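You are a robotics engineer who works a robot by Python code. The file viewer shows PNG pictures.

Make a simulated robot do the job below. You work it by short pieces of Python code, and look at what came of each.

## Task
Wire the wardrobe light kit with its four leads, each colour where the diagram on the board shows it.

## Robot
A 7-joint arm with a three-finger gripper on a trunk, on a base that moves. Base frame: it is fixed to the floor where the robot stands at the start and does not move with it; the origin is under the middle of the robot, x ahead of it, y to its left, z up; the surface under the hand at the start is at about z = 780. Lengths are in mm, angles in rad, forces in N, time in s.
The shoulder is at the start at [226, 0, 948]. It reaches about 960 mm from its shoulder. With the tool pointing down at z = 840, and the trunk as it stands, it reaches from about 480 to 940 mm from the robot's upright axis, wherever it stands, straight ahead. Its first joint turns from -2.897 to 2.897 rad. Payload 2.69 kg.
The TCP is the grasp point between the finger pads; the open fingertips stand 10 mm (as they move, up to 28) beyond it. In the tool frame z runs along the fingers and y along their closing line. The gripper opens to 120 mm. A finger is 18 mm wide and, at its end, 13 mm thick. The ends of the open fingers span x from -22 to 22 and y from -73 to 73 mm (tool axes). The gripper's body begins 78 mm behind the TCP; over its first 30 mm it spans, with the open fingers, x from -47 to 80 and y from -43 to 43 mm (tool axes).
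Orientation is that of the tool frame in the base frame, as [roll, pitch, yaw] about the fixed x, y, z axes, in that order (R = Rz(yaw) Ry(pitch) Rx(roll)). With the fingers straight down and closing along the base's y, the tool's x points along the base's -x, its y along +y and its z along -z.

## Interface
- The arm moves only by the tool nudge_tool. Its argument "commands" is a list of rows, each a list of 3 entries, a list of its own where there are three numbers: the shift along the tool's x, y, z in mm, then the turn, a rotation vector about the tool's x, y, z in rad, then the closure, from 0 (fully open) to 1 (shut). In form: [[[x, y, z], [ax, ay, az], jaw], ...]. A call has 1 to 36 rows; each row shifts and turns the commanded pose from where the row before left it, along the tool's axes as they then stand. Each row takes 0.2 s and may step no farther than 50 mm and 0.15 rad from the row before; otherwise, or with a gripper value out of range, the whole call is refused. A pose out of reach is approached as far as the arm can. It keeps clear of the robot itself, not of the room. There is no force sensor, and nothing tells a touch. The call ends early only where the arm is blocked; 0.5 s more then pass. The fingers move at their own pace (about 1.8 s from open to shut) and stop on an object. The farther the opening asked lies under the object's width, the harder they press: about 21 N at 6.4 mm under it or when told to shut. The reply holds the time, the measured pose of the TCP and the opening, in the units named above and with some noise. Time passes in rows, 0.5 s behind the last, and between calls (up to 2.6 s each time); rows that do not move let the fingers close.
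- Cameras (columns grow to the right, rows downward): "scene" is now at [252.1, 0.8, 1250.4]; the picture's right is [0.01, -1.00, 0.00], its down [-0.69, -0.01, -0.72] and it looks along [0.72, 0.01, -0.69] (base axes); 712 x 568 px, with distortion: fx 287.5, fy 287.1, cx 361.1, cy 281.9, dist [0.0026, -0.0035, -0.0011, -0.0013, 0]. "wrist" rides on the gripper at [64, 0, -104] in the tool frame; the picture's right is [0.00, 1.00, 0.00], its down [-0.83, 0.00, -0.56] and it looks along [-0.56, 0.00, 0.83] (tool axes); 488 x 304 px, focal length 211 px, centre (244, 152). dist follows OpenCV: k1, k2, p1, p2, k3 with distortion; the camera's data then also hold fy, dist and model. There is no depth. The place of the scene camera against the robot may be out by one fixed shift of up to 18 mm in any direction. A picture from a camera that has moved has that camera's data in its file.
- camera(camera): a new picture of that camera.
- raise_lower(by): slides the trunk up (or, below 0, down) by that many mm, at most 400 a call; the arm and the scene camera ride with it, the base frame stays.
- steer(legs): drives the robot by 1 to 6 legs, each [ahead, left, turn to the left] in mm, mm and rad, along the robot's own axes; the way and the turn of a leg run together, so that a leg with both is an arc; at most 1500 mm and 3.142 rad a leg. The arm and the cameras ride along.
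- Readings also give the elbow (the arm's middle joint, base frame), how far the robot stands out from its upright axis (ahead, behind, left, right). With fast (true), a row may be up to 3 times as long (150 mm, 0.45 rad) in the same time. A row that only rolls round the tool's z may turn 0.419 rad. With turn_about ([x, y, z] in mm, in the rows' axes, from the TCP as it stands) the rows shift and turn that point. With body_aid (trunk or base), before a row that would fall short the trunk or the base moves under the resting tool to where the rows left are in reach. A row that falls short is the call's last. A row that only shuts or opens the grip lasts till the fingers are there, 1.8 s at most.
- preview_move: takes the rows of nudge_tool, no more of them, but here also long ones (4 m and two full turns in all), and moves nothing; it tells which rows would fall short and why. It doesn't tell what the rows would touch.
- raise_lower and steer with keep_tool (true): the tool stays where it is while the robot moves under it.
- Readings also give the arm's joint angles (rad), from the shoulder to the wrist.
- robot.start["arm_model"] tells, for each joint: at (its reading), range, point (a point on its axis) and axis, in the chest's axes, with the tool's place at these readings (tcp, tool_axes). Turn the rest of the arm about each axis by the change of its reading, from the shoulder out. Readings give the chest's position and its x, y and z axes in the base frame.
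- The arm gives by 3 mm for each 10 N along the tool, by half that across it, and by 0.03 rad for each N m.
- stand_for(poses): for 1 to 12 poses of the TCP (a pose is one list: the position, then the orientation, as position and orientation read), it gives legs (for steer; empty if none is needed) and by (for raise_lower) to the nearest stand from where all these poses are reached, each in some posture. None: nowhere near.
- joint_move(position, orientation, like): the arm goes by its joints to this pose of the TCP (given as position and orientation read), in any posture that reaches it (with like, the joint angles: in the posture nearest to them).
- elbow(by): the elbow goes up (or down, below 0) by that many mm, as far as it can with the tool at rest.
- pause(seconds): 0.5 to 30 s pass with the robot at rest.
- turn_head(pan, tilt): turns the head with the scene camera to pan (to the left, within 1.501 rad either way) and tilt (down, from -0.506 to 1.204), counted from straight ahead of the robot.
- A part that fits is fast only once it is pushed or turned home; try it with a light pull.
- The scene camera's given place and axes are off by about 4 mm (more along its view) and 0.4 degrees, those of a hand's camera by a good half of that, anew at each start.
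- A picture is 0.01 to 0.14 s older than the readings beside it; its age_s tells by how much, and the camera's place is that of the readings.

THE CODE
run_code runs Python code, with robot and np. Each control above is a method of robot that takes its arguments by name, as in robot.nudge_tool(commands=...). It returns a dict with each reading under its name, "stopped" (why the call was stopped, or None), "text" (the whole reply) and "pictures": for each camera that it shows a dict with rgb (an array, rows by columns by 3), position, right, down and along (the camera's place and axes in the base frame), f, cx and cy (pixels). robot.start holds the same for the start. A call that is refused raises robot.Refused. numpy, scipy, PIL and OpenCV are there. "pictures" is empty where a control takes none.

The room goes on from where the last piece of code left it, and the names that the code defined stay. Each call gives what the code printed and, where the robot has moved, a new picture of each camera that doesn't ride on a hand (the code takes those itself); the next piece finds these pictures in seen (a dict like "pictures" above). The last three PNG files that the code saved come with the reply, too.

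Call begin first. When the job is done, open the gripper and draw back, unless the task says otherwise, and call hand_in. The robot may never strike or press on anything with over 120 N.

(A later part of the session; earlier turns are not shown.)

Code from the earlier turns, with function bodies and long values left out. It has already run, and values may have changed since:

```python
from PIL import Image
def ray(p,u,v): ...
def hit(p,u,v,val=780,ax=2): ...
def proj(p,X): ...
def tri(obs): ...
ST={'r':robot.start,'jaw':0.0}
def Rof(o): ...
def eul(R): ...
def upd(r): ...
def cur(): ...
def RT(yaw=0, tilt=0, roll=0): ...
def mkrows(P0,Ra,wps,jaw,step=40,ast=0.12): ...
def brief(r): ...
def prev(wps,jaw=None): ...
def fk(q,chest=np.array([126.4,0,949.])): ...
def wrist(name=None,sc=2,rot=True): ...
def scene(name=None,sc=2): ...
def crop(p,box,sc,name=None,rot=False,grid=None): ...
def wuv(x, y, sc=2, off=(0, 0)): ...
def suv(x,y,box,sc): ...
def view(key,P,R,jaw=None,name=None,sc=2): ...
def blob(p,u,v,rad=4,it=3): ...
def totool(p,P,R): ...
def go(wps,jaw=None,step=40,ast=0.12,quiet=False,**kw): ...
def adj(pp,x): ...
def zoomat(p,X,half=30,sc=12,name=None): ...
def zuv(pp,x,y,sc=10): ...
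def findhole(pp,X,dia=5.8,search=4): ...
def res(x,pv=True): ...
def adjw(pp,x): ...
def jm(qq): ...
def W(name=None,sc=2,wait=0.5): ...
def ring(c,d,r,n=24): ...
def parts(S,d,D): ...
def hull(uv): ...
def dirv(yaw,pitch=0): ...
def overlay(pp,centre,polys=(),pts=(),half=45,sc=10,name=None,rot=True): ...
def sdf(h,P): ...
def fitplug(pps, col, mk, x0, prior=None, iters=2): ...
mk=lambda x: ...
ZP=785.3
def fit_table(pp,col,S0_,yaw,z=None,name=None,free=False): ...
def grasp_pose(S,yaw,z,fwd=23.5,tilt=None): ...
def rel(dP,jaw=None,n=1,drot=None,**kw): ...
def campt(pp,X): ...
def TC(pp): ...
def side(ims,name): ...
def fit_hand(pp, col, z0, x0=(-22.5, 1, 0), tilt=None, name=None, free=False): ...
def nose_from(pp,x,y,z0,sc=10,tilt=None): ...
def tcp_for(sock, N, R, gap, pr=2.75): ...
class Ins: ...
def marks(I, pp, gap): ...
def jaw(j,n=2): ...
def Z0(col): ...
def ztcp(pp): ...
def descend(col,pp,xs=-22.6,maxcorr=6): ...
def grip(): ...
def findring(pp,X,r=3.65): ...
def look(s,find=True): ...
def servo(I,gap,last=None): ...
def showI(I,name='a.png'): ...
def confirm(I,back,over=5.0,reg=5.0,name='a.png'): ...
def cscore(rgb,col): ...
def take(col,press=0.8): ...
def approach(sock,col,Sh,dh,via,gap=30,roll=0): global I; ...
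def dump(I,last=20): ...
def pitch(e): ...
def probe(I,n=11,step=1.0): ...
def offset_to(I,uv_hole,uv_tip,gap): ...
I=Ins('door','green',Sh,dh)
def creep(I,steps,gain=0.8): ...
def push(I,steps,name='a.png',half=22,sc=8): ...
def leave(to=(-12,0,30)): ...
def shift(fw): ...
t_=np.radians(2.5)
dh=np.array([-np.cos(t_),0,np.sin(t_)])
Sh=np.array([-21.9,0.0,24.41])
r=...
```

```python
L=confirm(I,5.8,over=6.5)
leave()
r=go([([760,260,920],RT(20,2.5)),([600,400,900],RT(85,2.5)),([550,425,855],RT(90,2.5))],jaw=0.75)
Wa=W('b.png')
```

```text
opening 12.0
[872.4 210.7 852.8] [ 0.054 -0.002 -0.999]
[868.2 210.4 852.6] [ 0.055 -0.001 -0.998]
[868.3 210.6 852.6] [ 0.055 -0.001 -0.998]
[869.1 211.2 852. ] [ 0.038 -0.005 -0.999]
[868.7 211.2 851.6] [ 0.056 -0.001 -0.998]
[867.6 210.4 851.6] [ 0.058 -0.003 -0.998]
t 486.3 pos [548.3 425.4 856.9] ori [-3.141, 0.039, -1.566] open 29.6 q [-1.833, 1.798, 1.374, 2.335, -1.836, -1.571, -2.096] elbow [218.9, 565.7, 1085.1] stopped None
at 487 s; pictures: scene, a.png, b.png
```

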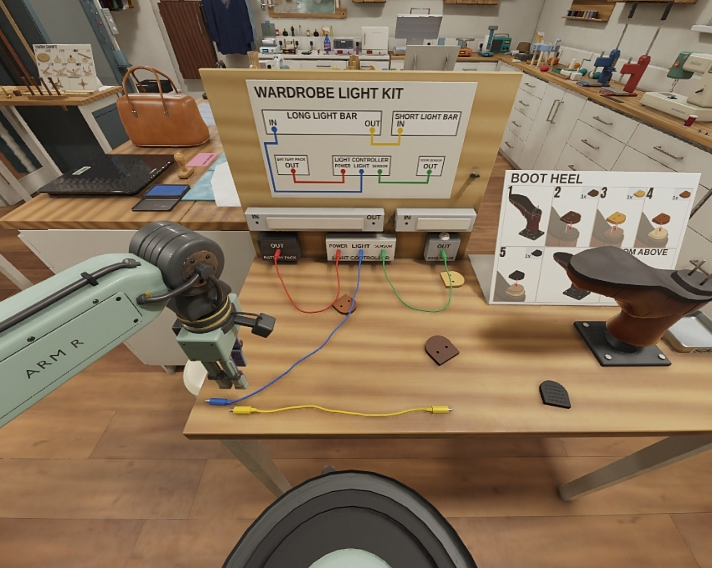

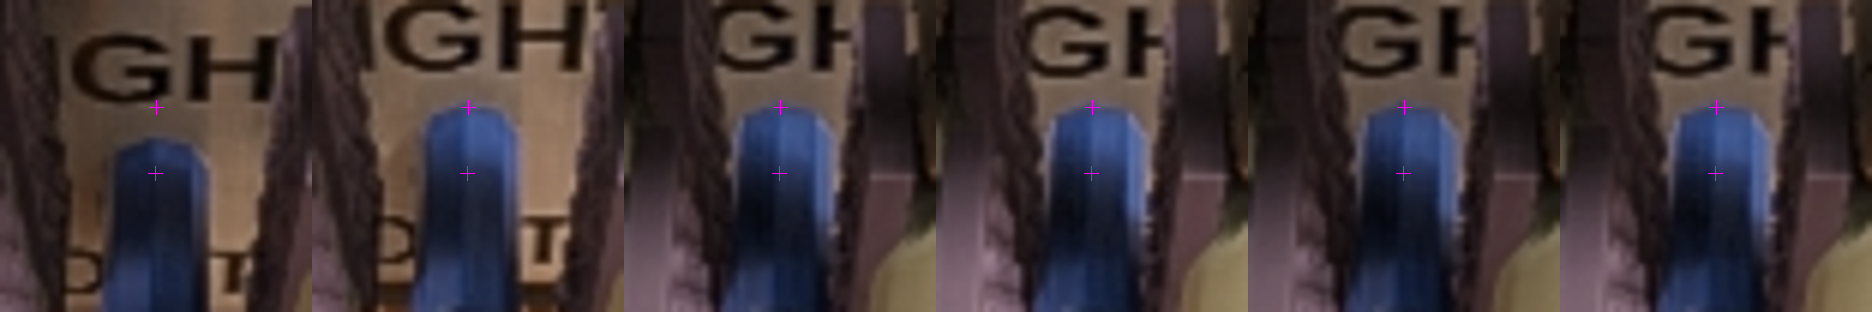

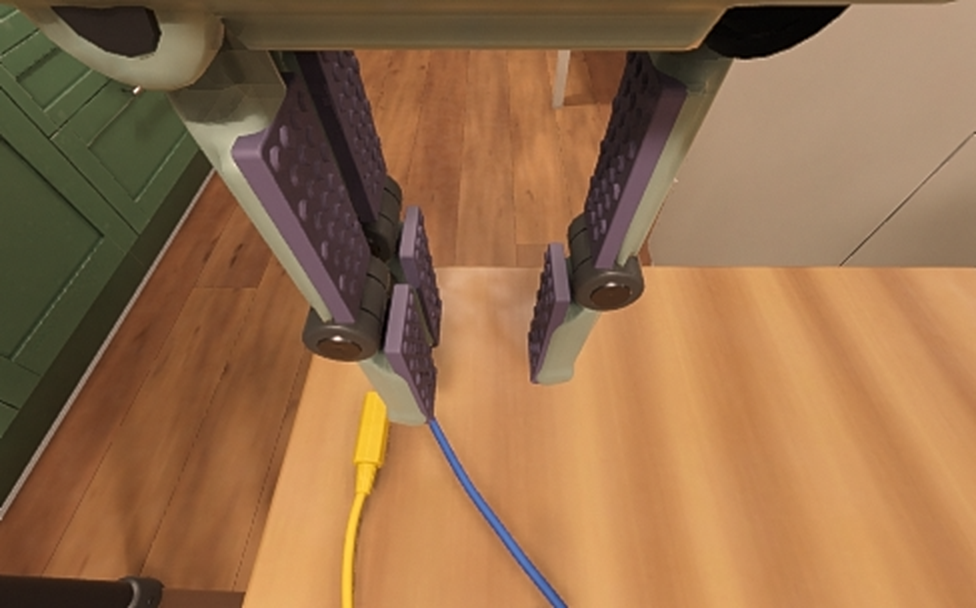

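```python
r=go([([515,430,850],RT(90,2.5))],jaw=0.55)
Wa=W('a.png',wait=1.5)
```

```text
t 487.5 pos [515.3 428.  846.1] ori [3.141, 0.046, -1.57] open 53.9 q [-1.936, 1.773, 1.365, 2.417, -1.817, -1.576, -2.073] elbow [182.4, 562.7, 1080.0] stopped None
at 489 s; pictures: scene, a.png
```

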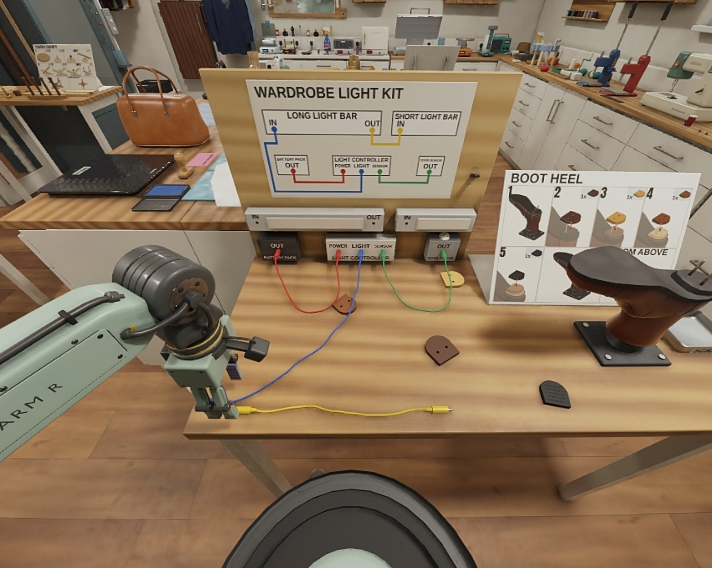

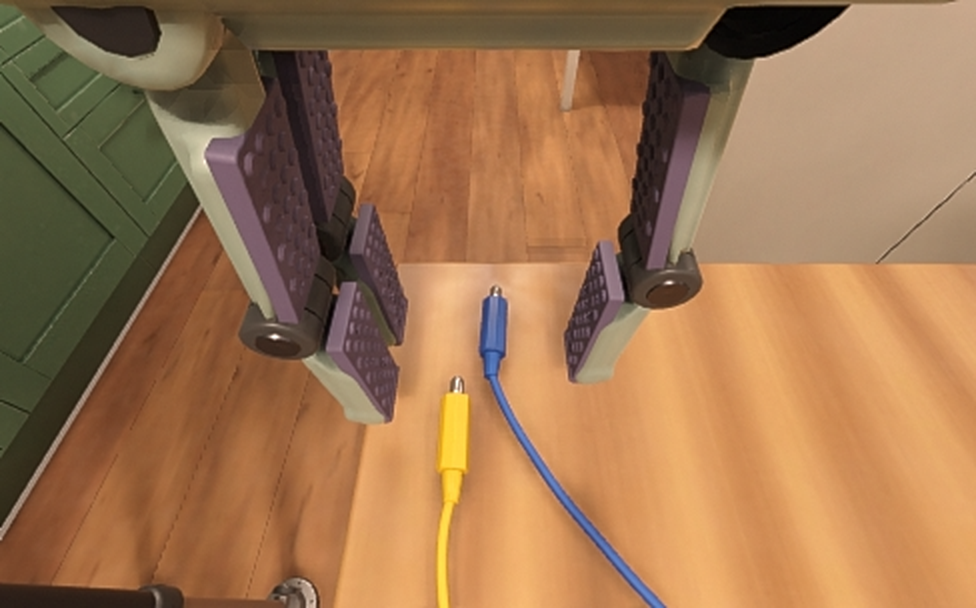

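```python
S,yaw=fit_table(Wa,'blue',hit(Wa,*wuv(495,302),ZP),88,name='a.png')
Sy,yy_=fit_table(Wa,'yellow',hit(Wa,*wuv(456,396),ZP),88,name='b.png')
Pg,Rg=grasp_pose(S,yaw,809,fwd=23)
print('yellow tip in tool',Rg.T@(Sy+10*dirv(yy_)-Pg),'shoulder',Rg.T@(Sy-Pg))
print('edges',hit(Wa,*wuv(500,264),780),hit(Wa,*wuv(352,500),780))
```

```text
fit [519.983 479.424  86.984] rms 0.110 shoulder in tool [-48.475  -4.687  62.984] dir [-0.998 -0.054  0.046]
fit [504.252 431.001  89.887] rms 0.243 shoulder in tool [-0.116 11.088 60.799] dir [-0.999 -0.003  0.046]
yellow tip in tool [17.215 13.668 22.971] shoulder [27.193 13.162 22.535]
edges [522.967 507.463 780.   ] [468.772 395.67  780.   ]
at 489 s; pictures: a.png, b.png
```

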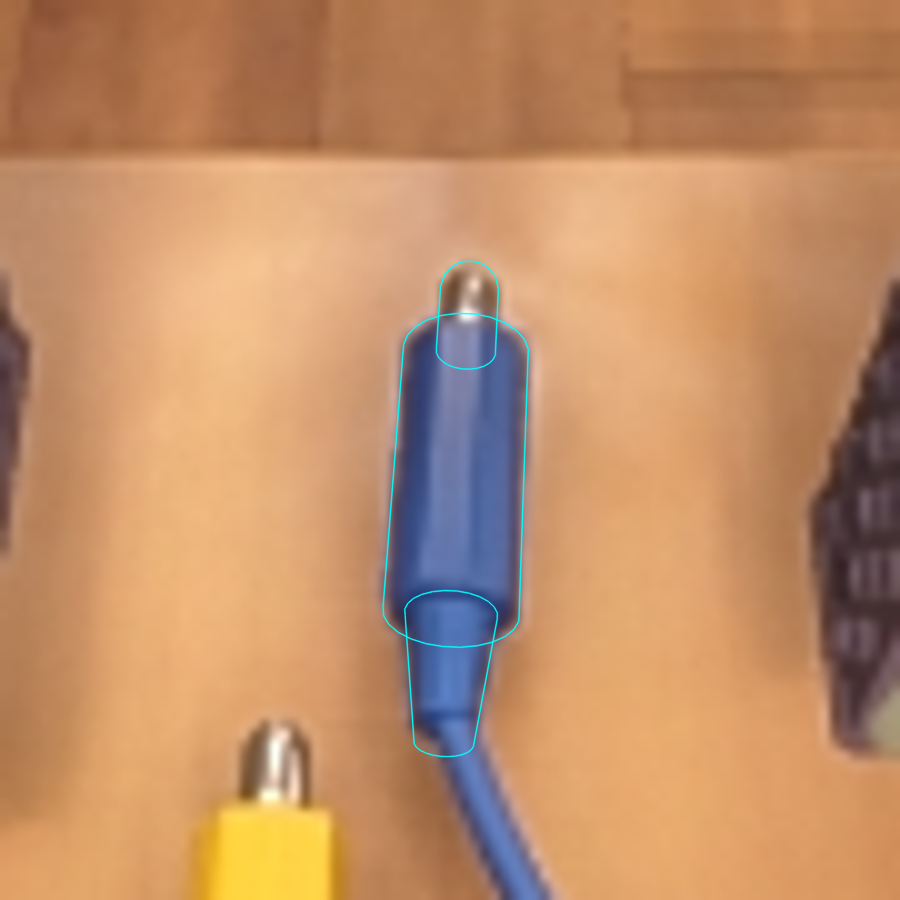

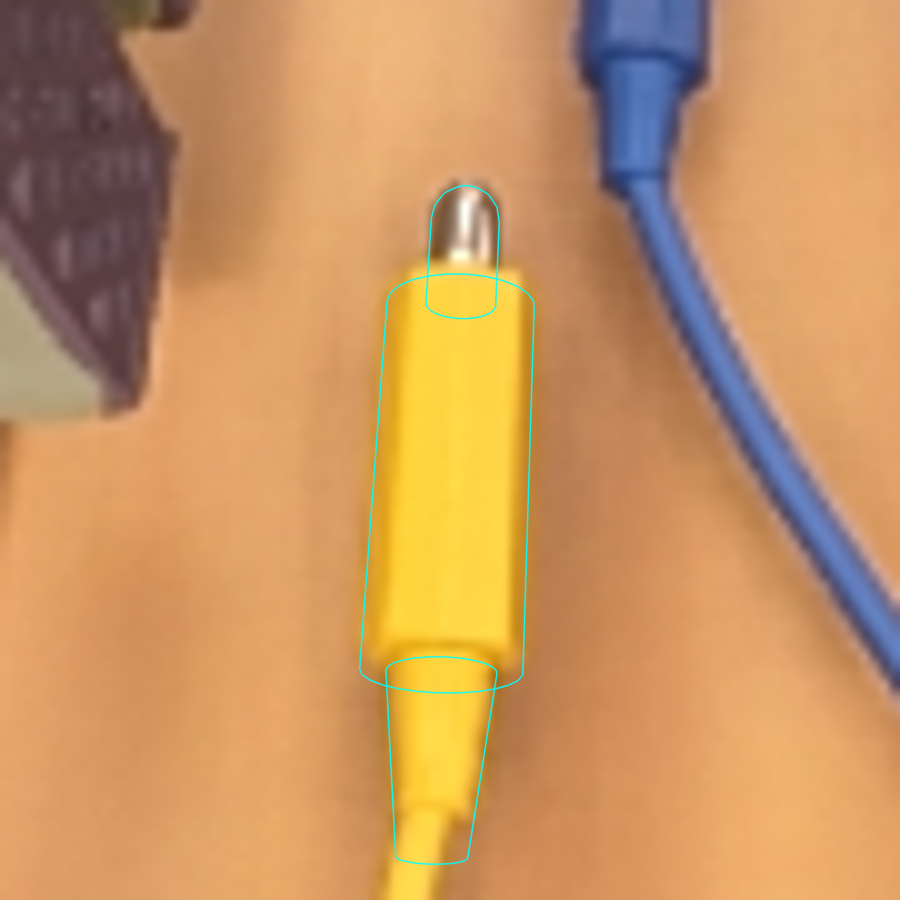

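```python
ST['jaw']=0.84
r=go([grasp_pose(S,yaw,826,fwd=14)],step=10)
Wb=W();S,yaw=fit_table(Wb,'blue',S,yaw)
h=ztcp(Wb)-808.8
S_,d_,_=fit_hand(Wb,'blue',Z0('blue')+h,x0=(-12,0,0))
P,R=cur();want=np.array([-13,0.3,Z0('blue')+0.6]);dv=R@(S_-want);dv[2]=-(h-2.5);print(dv)
rel(dv,n=4);Wc=W();print(ztcp(Wc))
f=-R[:,0].copy();f[2]=0
rel(-f*9.0,n=6);Wd=W();print(ztcp(Wd))
S_,d_,_=fit_hand(Wd,'blue',Z0('blue')+2.5)
side([overlay(TC(p_),[5,0,24],half=75,sc=4) for p_ in (Wb,Wc,Wd)],'a.png')
```

```text
t 490.5 pos [520.3 464.5 827. ] ori [-3.137, 0.043, -1.63] open 18.9 q [-1.962, 1.733, 1.438, 2.347, -1.737, -1.56, -1.906] elbow [174.8, 561.7, 1062.6] stopped None
fit [519.696 480.359  86.905] rms 0.079 shoulder in tool [-13.893   1.814  42.225] dir [-0.999  0.005  0.043]
hand fit [-11.166   1.9     0.284] rms 0.080 S [-11.166   1.9    41.852] uv [247.97  129.379] [248.266  93.132]
[ -1.543  -0.978 -15.41 ]
813.1094780636272
812.6133657977749
hand fit [-20.786  -0.338   0.165] rms 0.135 S [-20.786  -0.338  26.863] uv [245.018 151.319] [245.058 115.82 ]
at 495 s; pictures: scene, a.png
```

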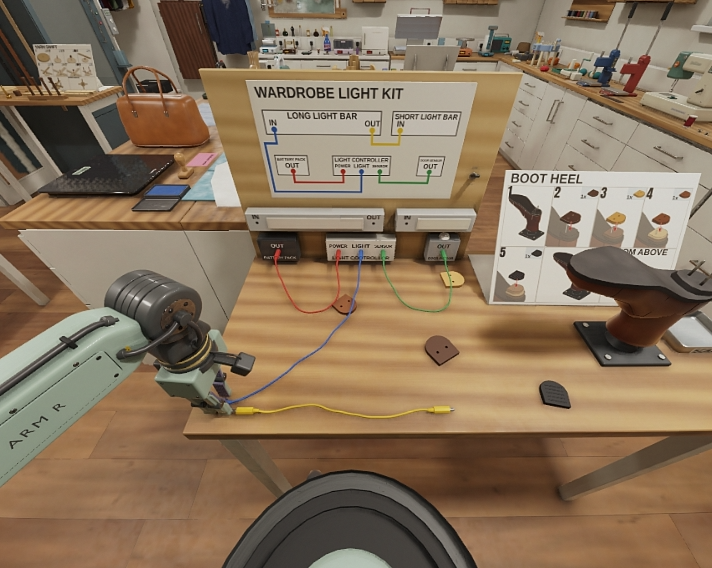

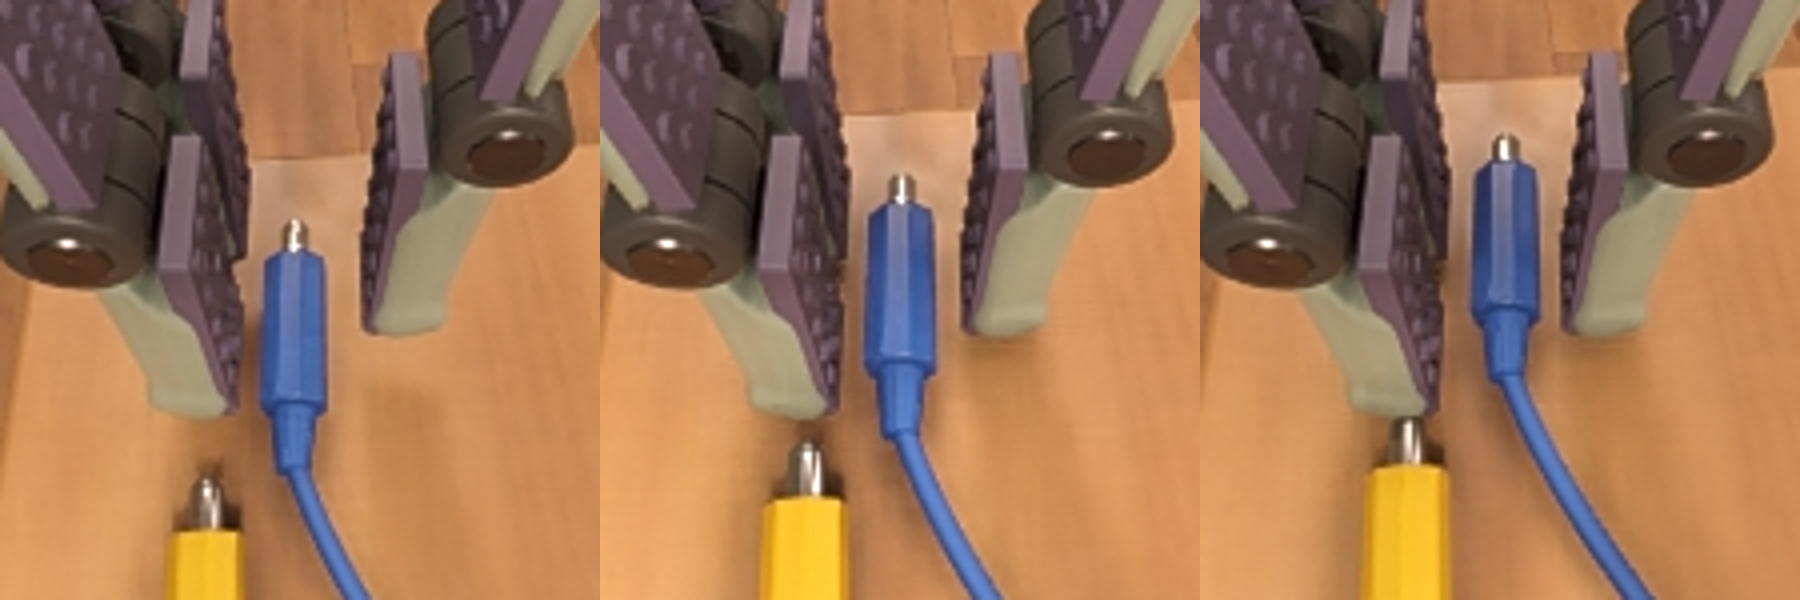

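```python
rel(-f*2.5,n=2);rel(f*1.5)
Wb=W()
pp,S_,d_,im=descend('blue',Wb,xs=-21.8)
side([im,overlay(TC(pp),S_-d_*22,half=80,sc=5)],'c.png')
print(S_)
if -22.7<S_[0]<-20.5 and ztcp(pp)<810.5: Sh,dh,Wf=take('blue',press=0.7)
```

```text
hand fit [-22.414   0.492   0.311] rms 0.133 S [-22.414   0.492  28.712] uv [246.149 151.787] [246.215 116.983]
corr [-0.031  0.801 -1.278] dyaw 0.3108134684370241
hand fit [-19.888   0.366   0.39 ] rms 0.148 S [-19.888   0.366  24.324] uv [246.052 152.255] [246.047 116.165]
  z 812.19 v 152.25
hand fit [-20.565   0.376   0.389] rms 0.143 S [-20.565   0.376  24.353] uv [246.061 153.038] [246.059 117.155]
  z 810.43 v 153.04
hand fit [-21.203   0.386   0.387] rms 0.139 S [-21.203   0.386  24.381] uv [246.069 153.771] [246.069 118.083]
  z 810.33 v 153.77
hand fit [-21.594   0.291   0.211] rms 0.138 S [-21.594   0.291  24.398] uv [245.929 154.219] [246.048 118.648]
  z 808.84 v 154.22
[-21.594   0.291  24.398]
opening 12.2
12.2 808.0750129445678
12.2
hand fit [-21.9    -0.024  -0.19 ] rms 0.182 S [-21.9    -0.024  24.411] uv [245.478 154.568] [245.851 119.09 ]
hand fit [-21.807   0.085   0.066] rms 0.194 S [-21.807   0.085  24.407] uv [245.634 154.462] [245.828 118.955]
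at 505 s; pictures: scene, c.png, a.png, b.png
```

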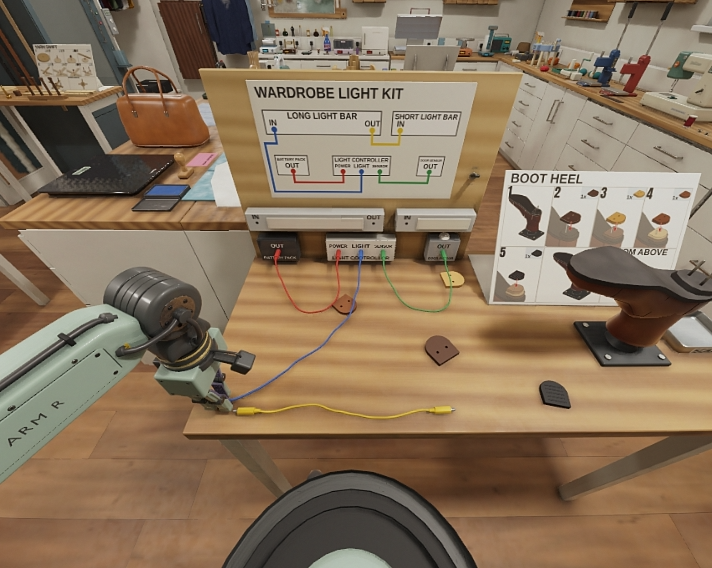

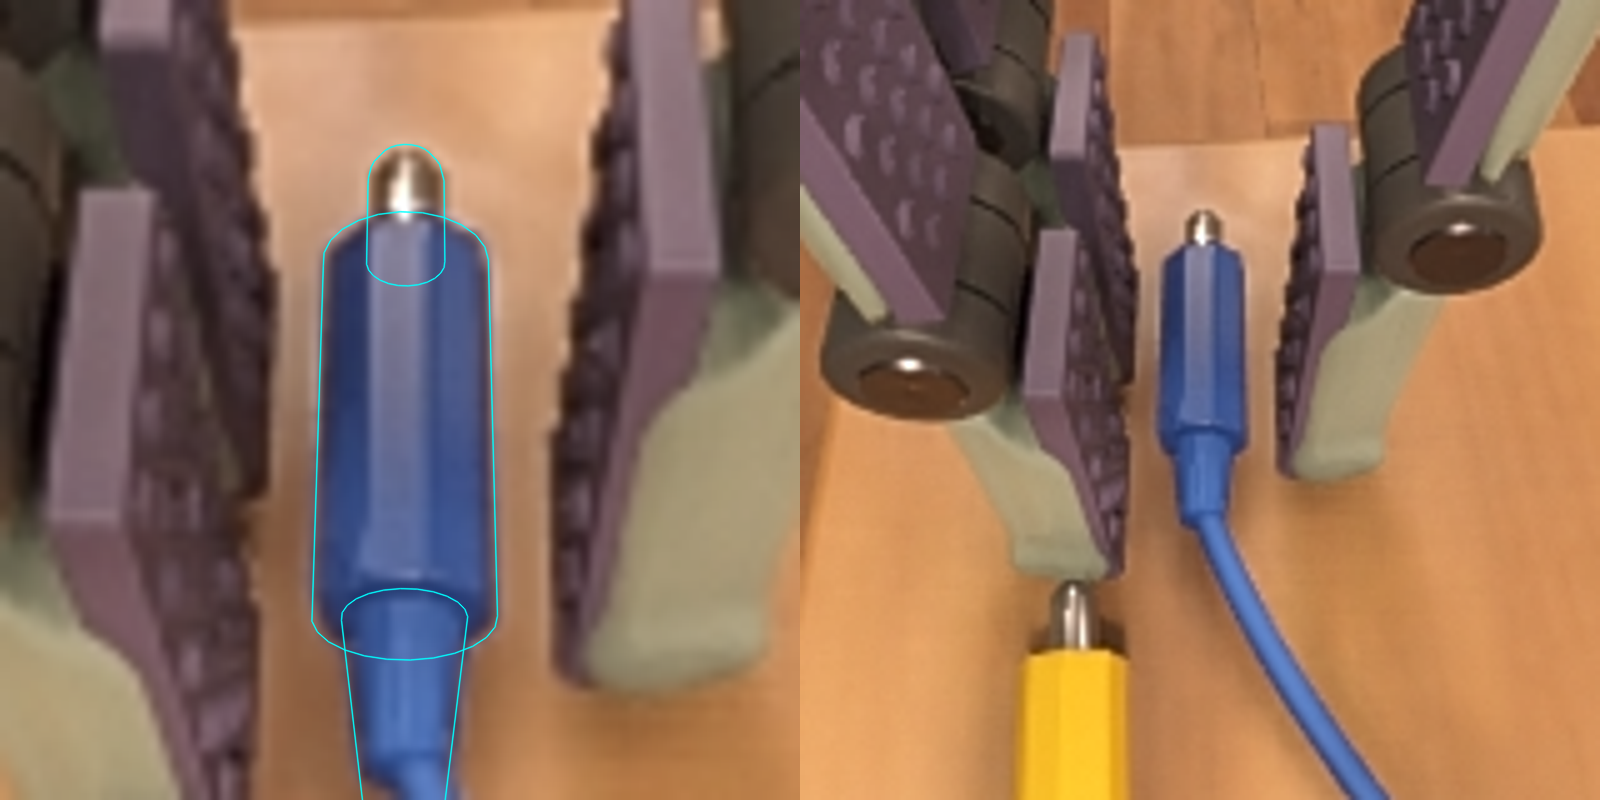

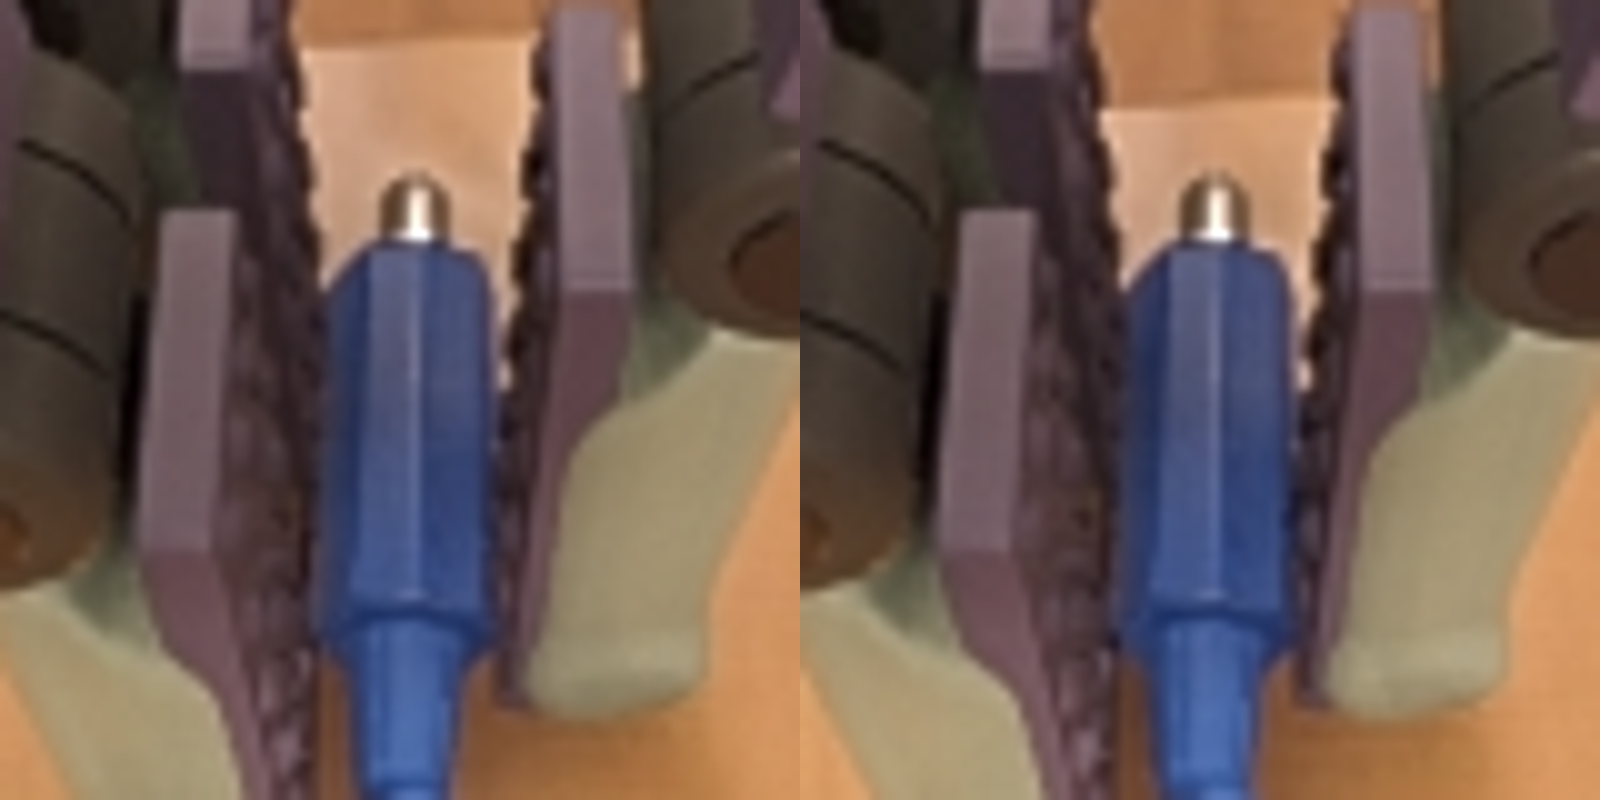

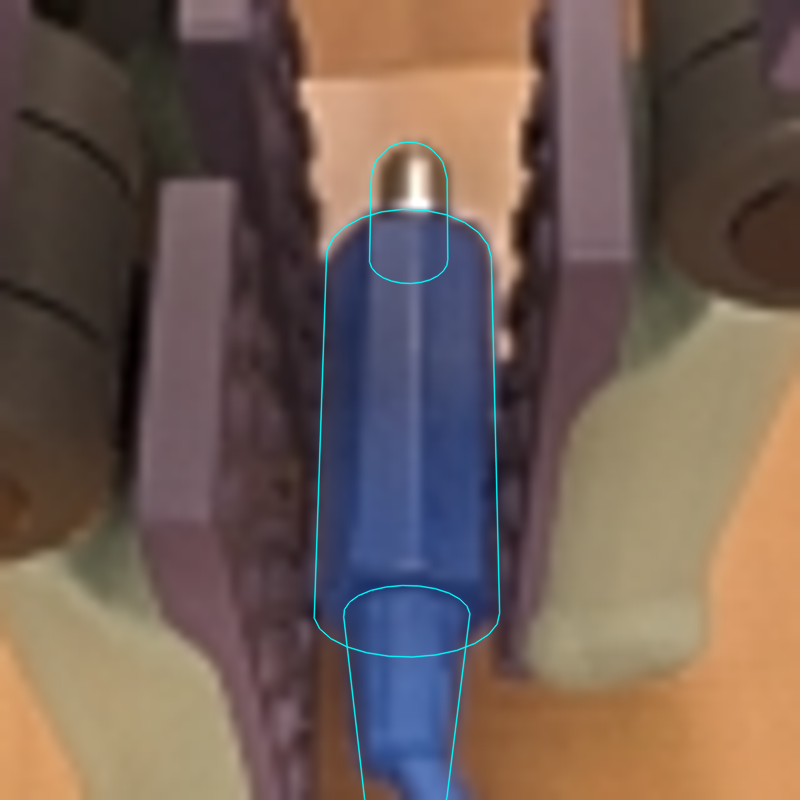

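```python
Sh=np.array([-21.8,-0.2,24.41]);dh=np.array([-np.cos(t_),-0.004,np.sin(t_)])
TILT=3.0
r=approach('Lin','blue',Sh,dh,[([560,440,860],None),([660,430,920],RT(65,2.5)),([770,450,960],RT(15,2.5))],gap=25)
TILT=2.5
pp=I.look();print(ST['r']['opening']);I.est()
if r['ok']:
    servo(I,14);servo(I,8);servo(I,4.5);showI(I)
Image.fromarray(pp['rgb']).resize((976,608),Image.LANCZOS).rotate(180).save('b.png')
```

```text
t 512.3 pos [838.4 461.6 939.6] ori [3.14, 0.053, -3.135] open 12.2 q [-1.052, 1.784, 1.381, 1.244, -1.703, -1.765, -0.236] elbow [479.3, 509.1, 1083.2] stopped None
12.2
nose [869.24  462.394 916.078] tipgap 25.94096330112609 dir [1.    0.003 0.009] P0 cam/tcp [839.569 462.999 938.883] [838.3 461.8 939.6]
hole on plane
 [[897.931 460.394 913.96 ]]
hole-nose (plane) [28.691 -2.    -2.119]
--> move [11.941 -2.    -2.119]
nose [881.603 460.24  913.761] tipgap 13.578309473138233 dir [1.    0.003 0.009] P0 cam/tcp [840.089 462.941 938.734] [838.63  461.55  939.359]
hole on plane
 [[897.931 460.245 914.16 ]
 [897.931 460.672 914.388]]
tri [897.991 460.46  914.212] 0.3 hole-nose [16.388  0.22   0.451]
hole-nose (plane) [16.328  0.432  0.627]
--> move [5.578 0.432 0.627]
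nose [886.91  460.503 914.28 ] tipgap 8.271072953418638 dir [1.    0.003 0.009] P0 cam/tcp [839.777 462.692 938.791] [838.413 461.456 939.103]
hole on plane
 [[897.931 460.077 913.784]
 [897.931 460.509 913.995]
 [897.931 460.279 913.846]]
tri [897.621 460.285 914.192] 0.3 hole-nose [10.711 -0.218 -0.088]
hole-nose (plane) [11.021 -0.225 -0.434]
--> move [ 3.771 -0.225 -0.434]
nose [890.798 460.365 913.804] tipgap 4.382886562029512 dir [1.    0.002 0.009] P0 cam/tcp [839.923 462.632 938.884] [838.487 461.715 938.909]
hole on plane
 [[897.931 460.154 913.862]
 [897.931 460.588 914.079]
 [897.931 460.359 913.935]
 [897.931 459.965 913.865]]
tri [897.487 460.262 914.401] 0.4 hole-nose [ 6.689 -0.103  0.597]
hole-nose (plane) [ 7.133 -0.4    0.06 ]
at 517 s; pictures: scene, a.png, b.png
```

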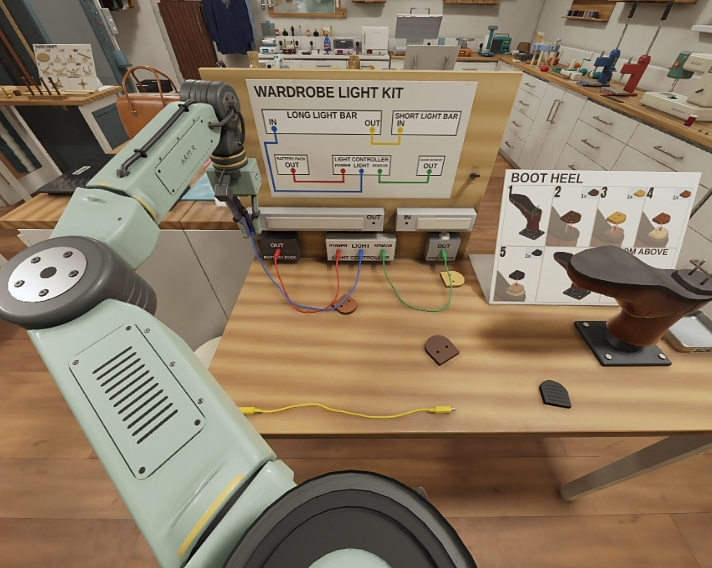

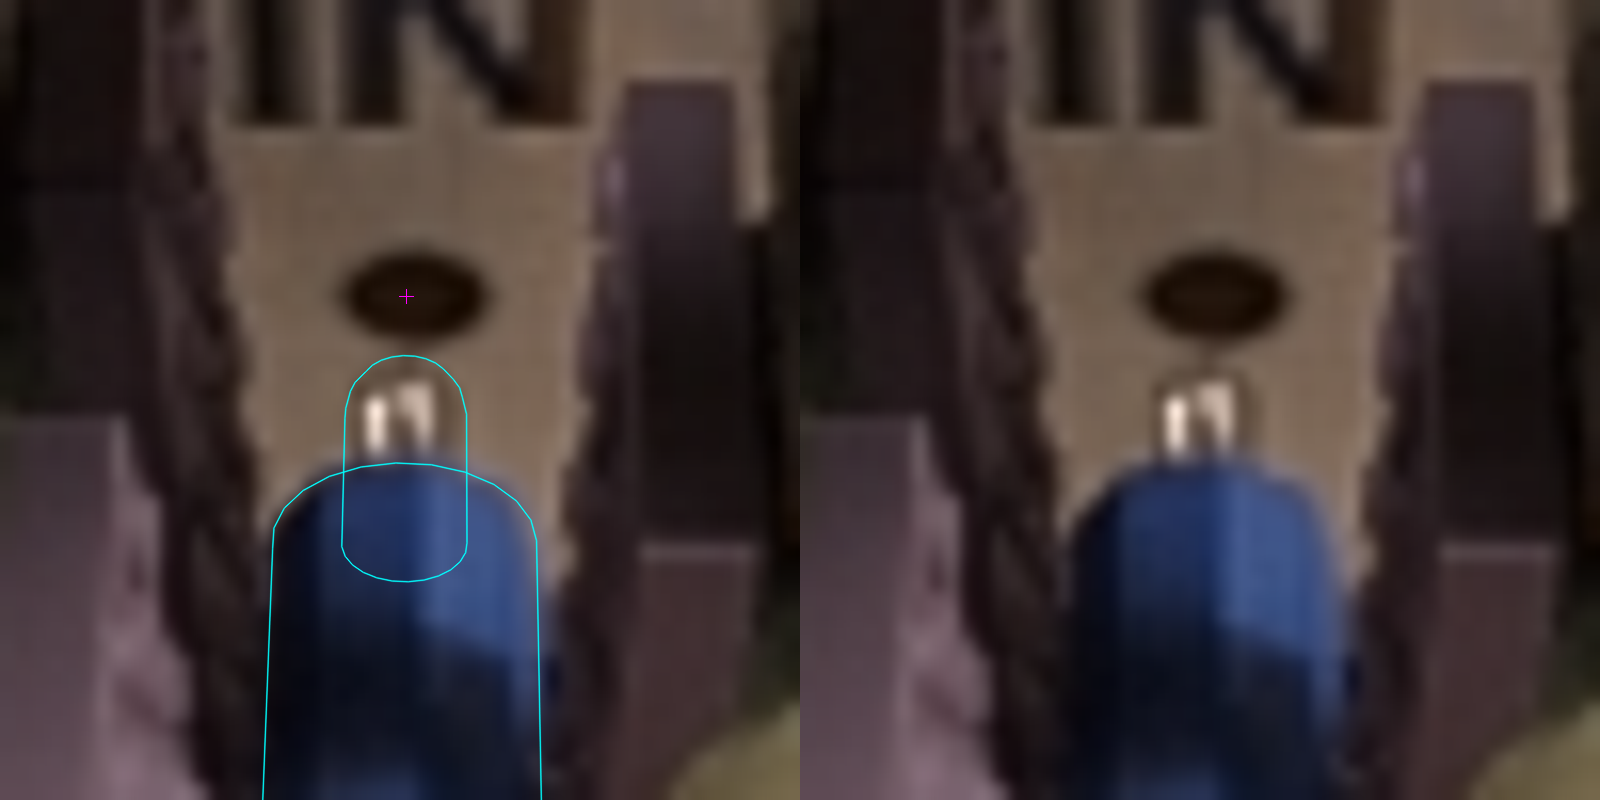

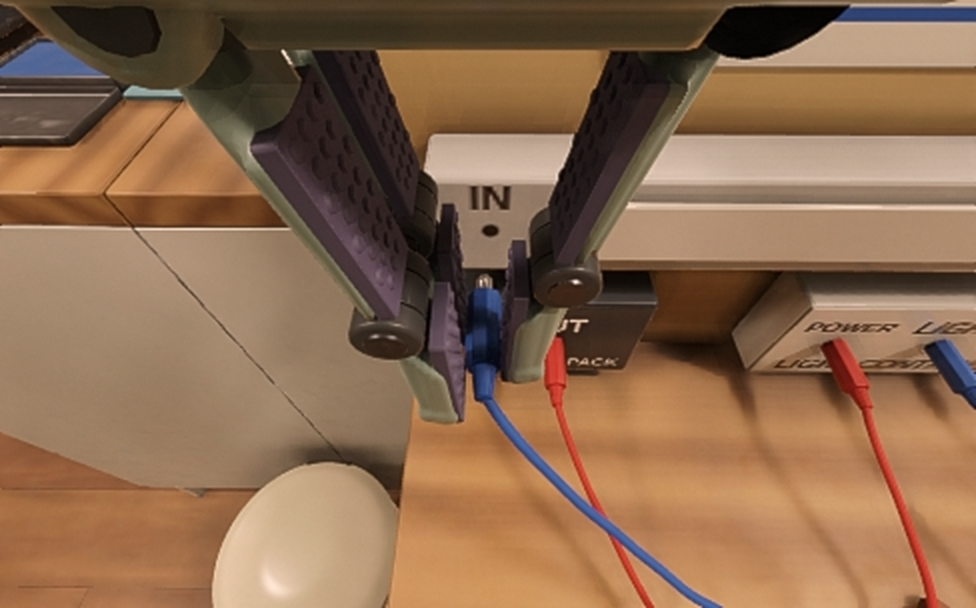

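```python
push(I,[[2,-0.4,-0.1],[2,0,-0.1],2,2,2])
```

```text
[23.29  -2.192 -2.025] tcp [861.9 459.7 937.2] cam [864.06  458.768 935.874] pitch 0.0520 0.0526 uv None
[25.29  -2.192 -2.125] tcp [863.3 459.6 936.8] cam [864.658 460.473 936.273] pitch 0.0530 0.0522 uv None
[27.29  -2.192 -2.125] tcp [865.4 460.1 937.7] cam [865.873 460.174 937.779] pitch 0.0550 0.0553 uv None
[29.29  -2.192 -2.125] tcp [866.7 459.7 937.5] cam [867.35  460.862 936.171] pitch 0.0540 0.0506 uv None
[31.29  -2.192 -2.125] tcp [868.1 460.8 936.9] cam [870.85  461.358 937.972] pitch 0.0520 0.0507 uv None
at 522 s; pictures: scene, a.png
```

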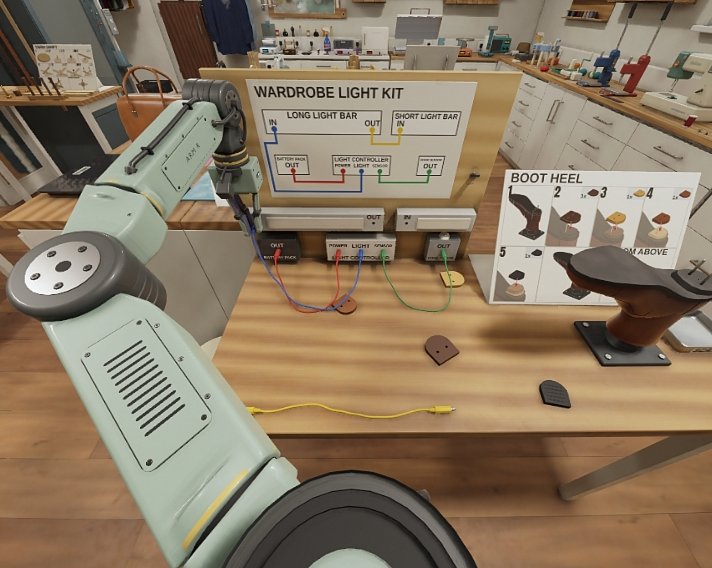

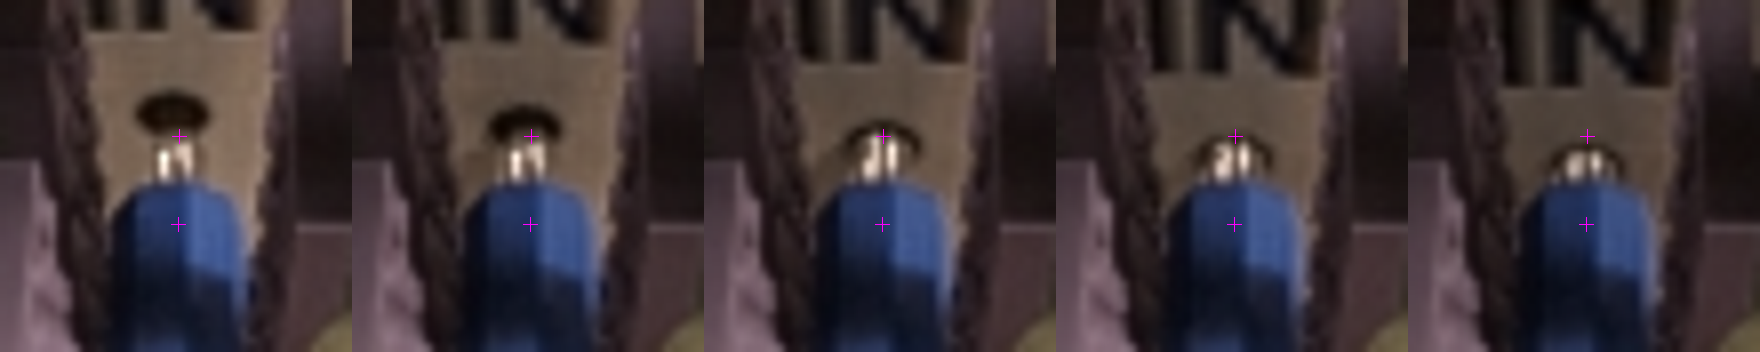

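```python
push(I,[[2,0.1,-0.2],[2,0,-0.1],2,1.5,1.5,1.2],sc=7)
```

```text
[33.29  -2.092 -2.325] tcp [868.7 460.8 937. ] cam [870.923 461.269 937.557] pitch 0.0470 0.0447 uv None
[35.29  -2.092 -2.425] tcp [870.8 462.2 937. ] cam [871.821 460.451 937.76 ] pitch 0.0450 0.0453 uv None
[37.29  -2.092 -2.425] tcp [873.7 459.5 936.4] cam [874.019 461.25  936.259] pitch 0.0450 0.0448 uv None
[38.79  -2.092 -2.425] tcp [874.1 459.2 936.8] cam [875.917 459.258 936.557] pitch 0.0420 0.0439 uv None
[40.29  -2.092 -2.425] tcp [874.3 459.2 936.9] cam [875.394 461.463 937.146] pitch 0.0380 0.0388 uv None
[41.49  -2.092 -2.425] tcp [874.4 459.1 937. ] cam [877.388 459.754 938.144] pitch 0.0340 0.0373 uv None
at 529 s; pictures: scene, a.png
```

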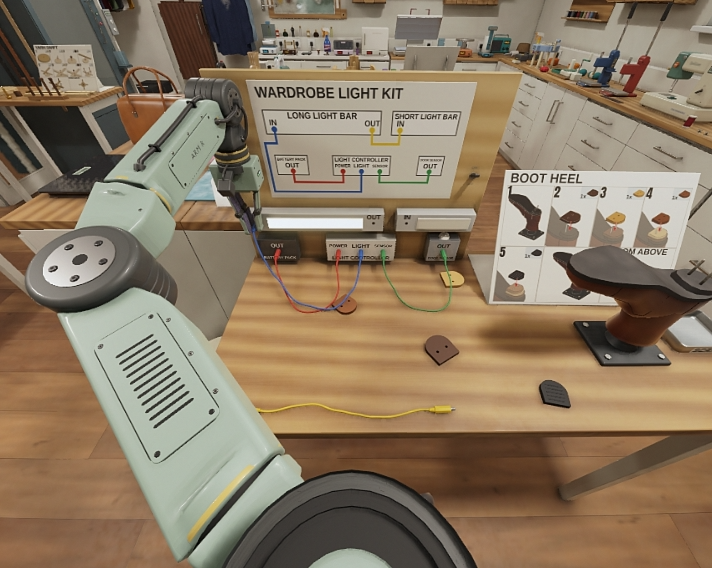

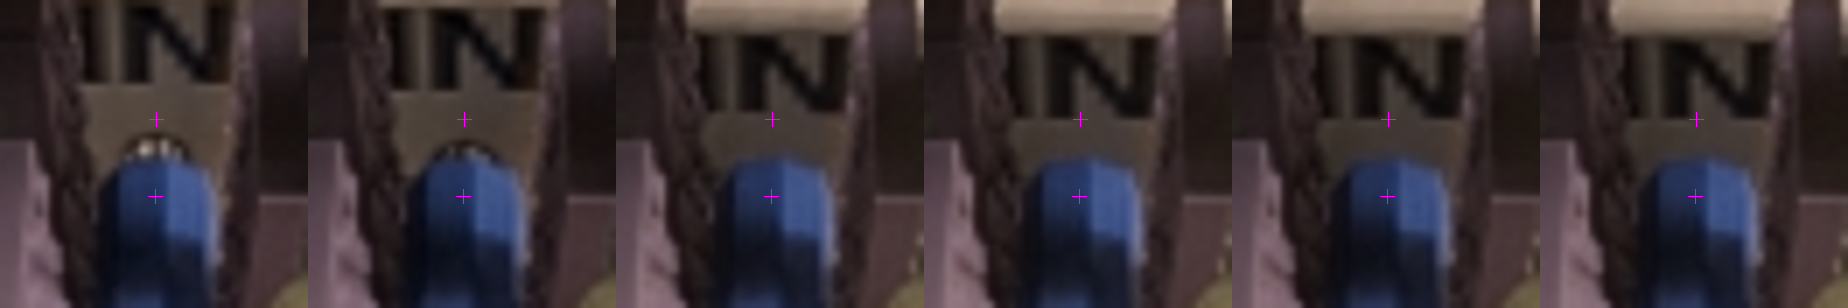

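```python
L=confirm(I,5.8,over=6.0)
leave()
r=go([([760,440,980],RT(10,2.5)),([600,410,920],RT(80,2.5)),([505,385,850],RT(90,2.5))],jaw=0.75)
Wa=W('b.png')
```

```text
opening 12.1
[874.1 458.9 936.1] [ 0.049 -0.    -0.999]
[868.7 460.1 936.7] [ 0.052  0.003 -0.999]
[868.7 460.2 936.6] [ 0.052  0.003 -0.999]
[870.7 459.8 935.7] [ 0.033 -0.    -0.999]
[870.3 459.6 935.2] [ 0.05   0.003 -0.999]
[869.7 460.6 935.6] [ 0.058  0.001 -0.998]
t 546.1 pos [500.9 384.4 851.3] ori [-3.14, 0.037, -1.577] open 29.8 q [-1.92, 1.815, 1.319, 2.524, -1.88, -1.532, -2.19] elbow [187.5, 557.4, 1097.3] stopped None
at 547 s; pictures: scene, a.png, b.png
```

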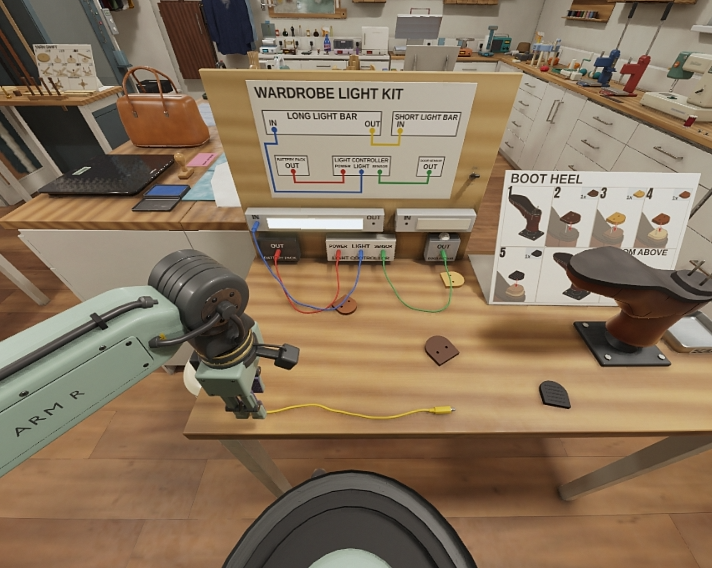

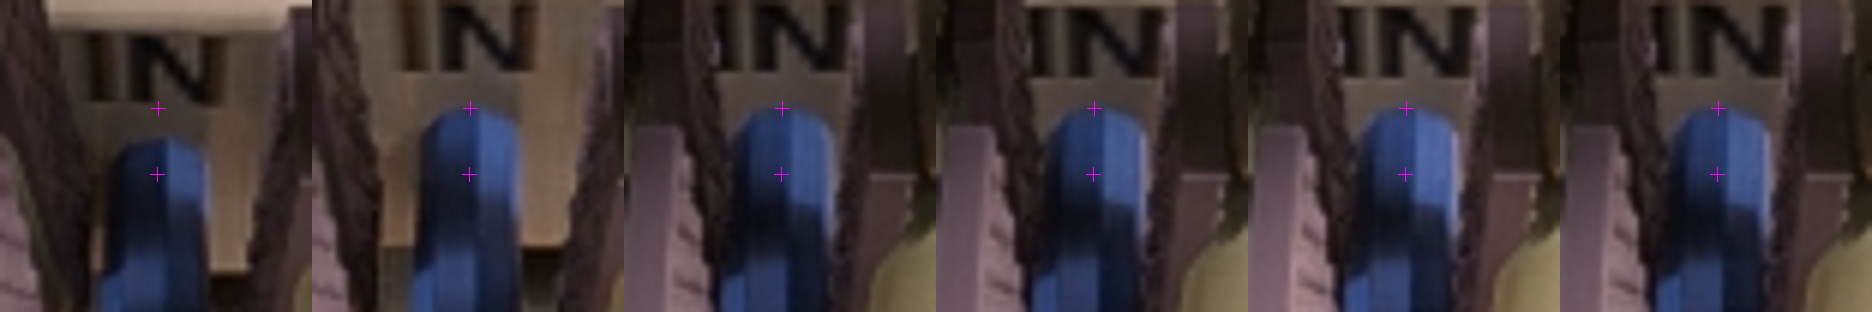

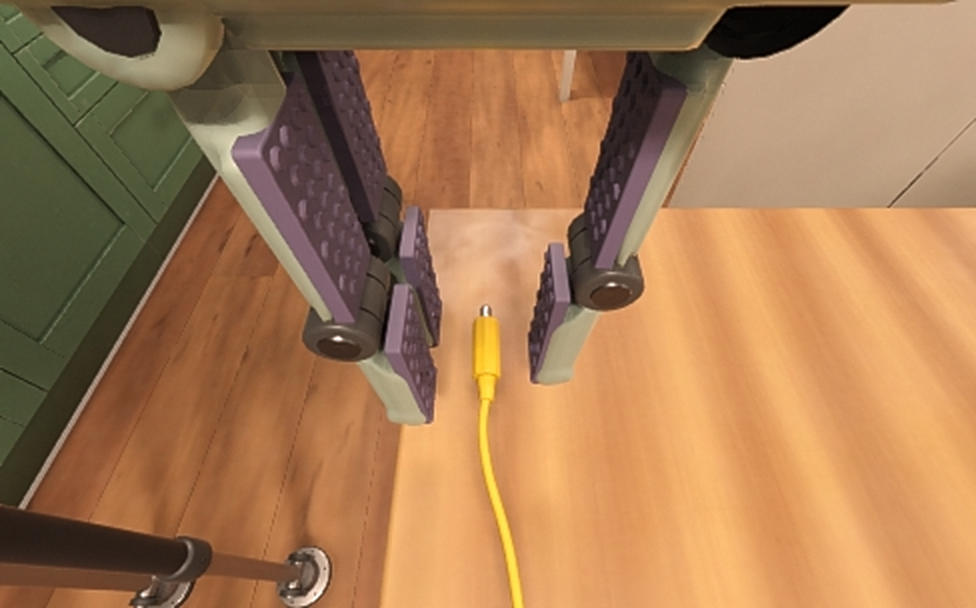

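```python
def cscore(rgb,col):
    x=rgb.astype(float)+1;R,G,B=x[...,0],x[...,1],x[...,2]
    if col=='red': s=(0.52-G/R)/0.2+0.5-0.2; s=np.where(R>70,s,0)
    if col=='blue': s=((B-R)/(B+R)+0.02)/0.6+0.5
    if col=='green': s=((G-R)/(G+R)+0.01)/0.36+0.5
    if col=='yellow': s=((G-B)/(G+B)-0.41)/0.22+0.5
    return np.clip(s,0,1)
S,yaw=fit_table(Wa,'yellow',hit(Wa,*wuv(487,321),ZP),90,name='b.png')
ST['jaw']=0.83
r=go([grasp_pose(S,yaw,824,fwd=23)],step=10)
Wb=W();S,yaw=fit_table(Wb,'yellow',S,yaw,free=True)
pp,S_,d_,im=descend('yellow',Wb,xs=-21.6)
side([im,overlay(TC(pp),S_-d_*12,half=80,sc=5)],'a.png')
```

```text
fit [503.466 423.758  90.503] rms 0.090 shoulder in tool [-36.657  -2.014  67.784] dir [-0.999  0.015  0.039]
t 547.7 pos [504.4 402.4 822.9] ori [3.14, 0.045, -1.558] open 21.0 q [-1.927, 1.784, 1.426, 2.506, -1.777, -1.511, -2.169] elbow [183.3, 562.9, 1084.6] stopped None
fit [502.645 423.53   90.392  26.717   5.89 ] rms 0.083 shoulder in tool [-19.623   1.359  38.823] dir [-0.999 -0.006  0.045]
hand fit [-20.218   1.787  -0.299] rms 0.091 S [-20.218   1.787  39.035] uv [247.749 141.8  ] [248.429 107.65 ]
corr [ -1.387  -0.74  -11.697] dyaw -0.29930003199526983
hand fit [-19.666   0.934  -0.063] rms 0.130 S [-19.666   0.934  24.314] uv [246.871 151.998] [247.323 115.838]
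  z 811.73 v 152.0
hand fit [-19.642   0.925  -0.067] rms 0.132 S [-19.642   0.925  24.313] uv [246.859 151.969] [247.312 115.802]
  z 811.73 v 151.97
hand fit [-21.238   0.949  -0.061] rms 0.108 S [-21.238   0.949  24.383] uv [246.873 153.811] [247.32  118.133]
  z 810.21 v 153.81
hand fit [-21.813   0.786  -0.188] rms 0.099 S [-21.813   0.786  24.408] uv [246.633 154.469] [247.148 118.965]
  z 808.51 v 154.47
hand fit [-21.862   0.771  -0.144] rms 0.100 S [-21.862   0.771  24.41 ] uv [246.612 154.525] [247.09  119.036]
  z 808.35 v 154.53
at 553 s; pictures: scene, b.png, a.png
```

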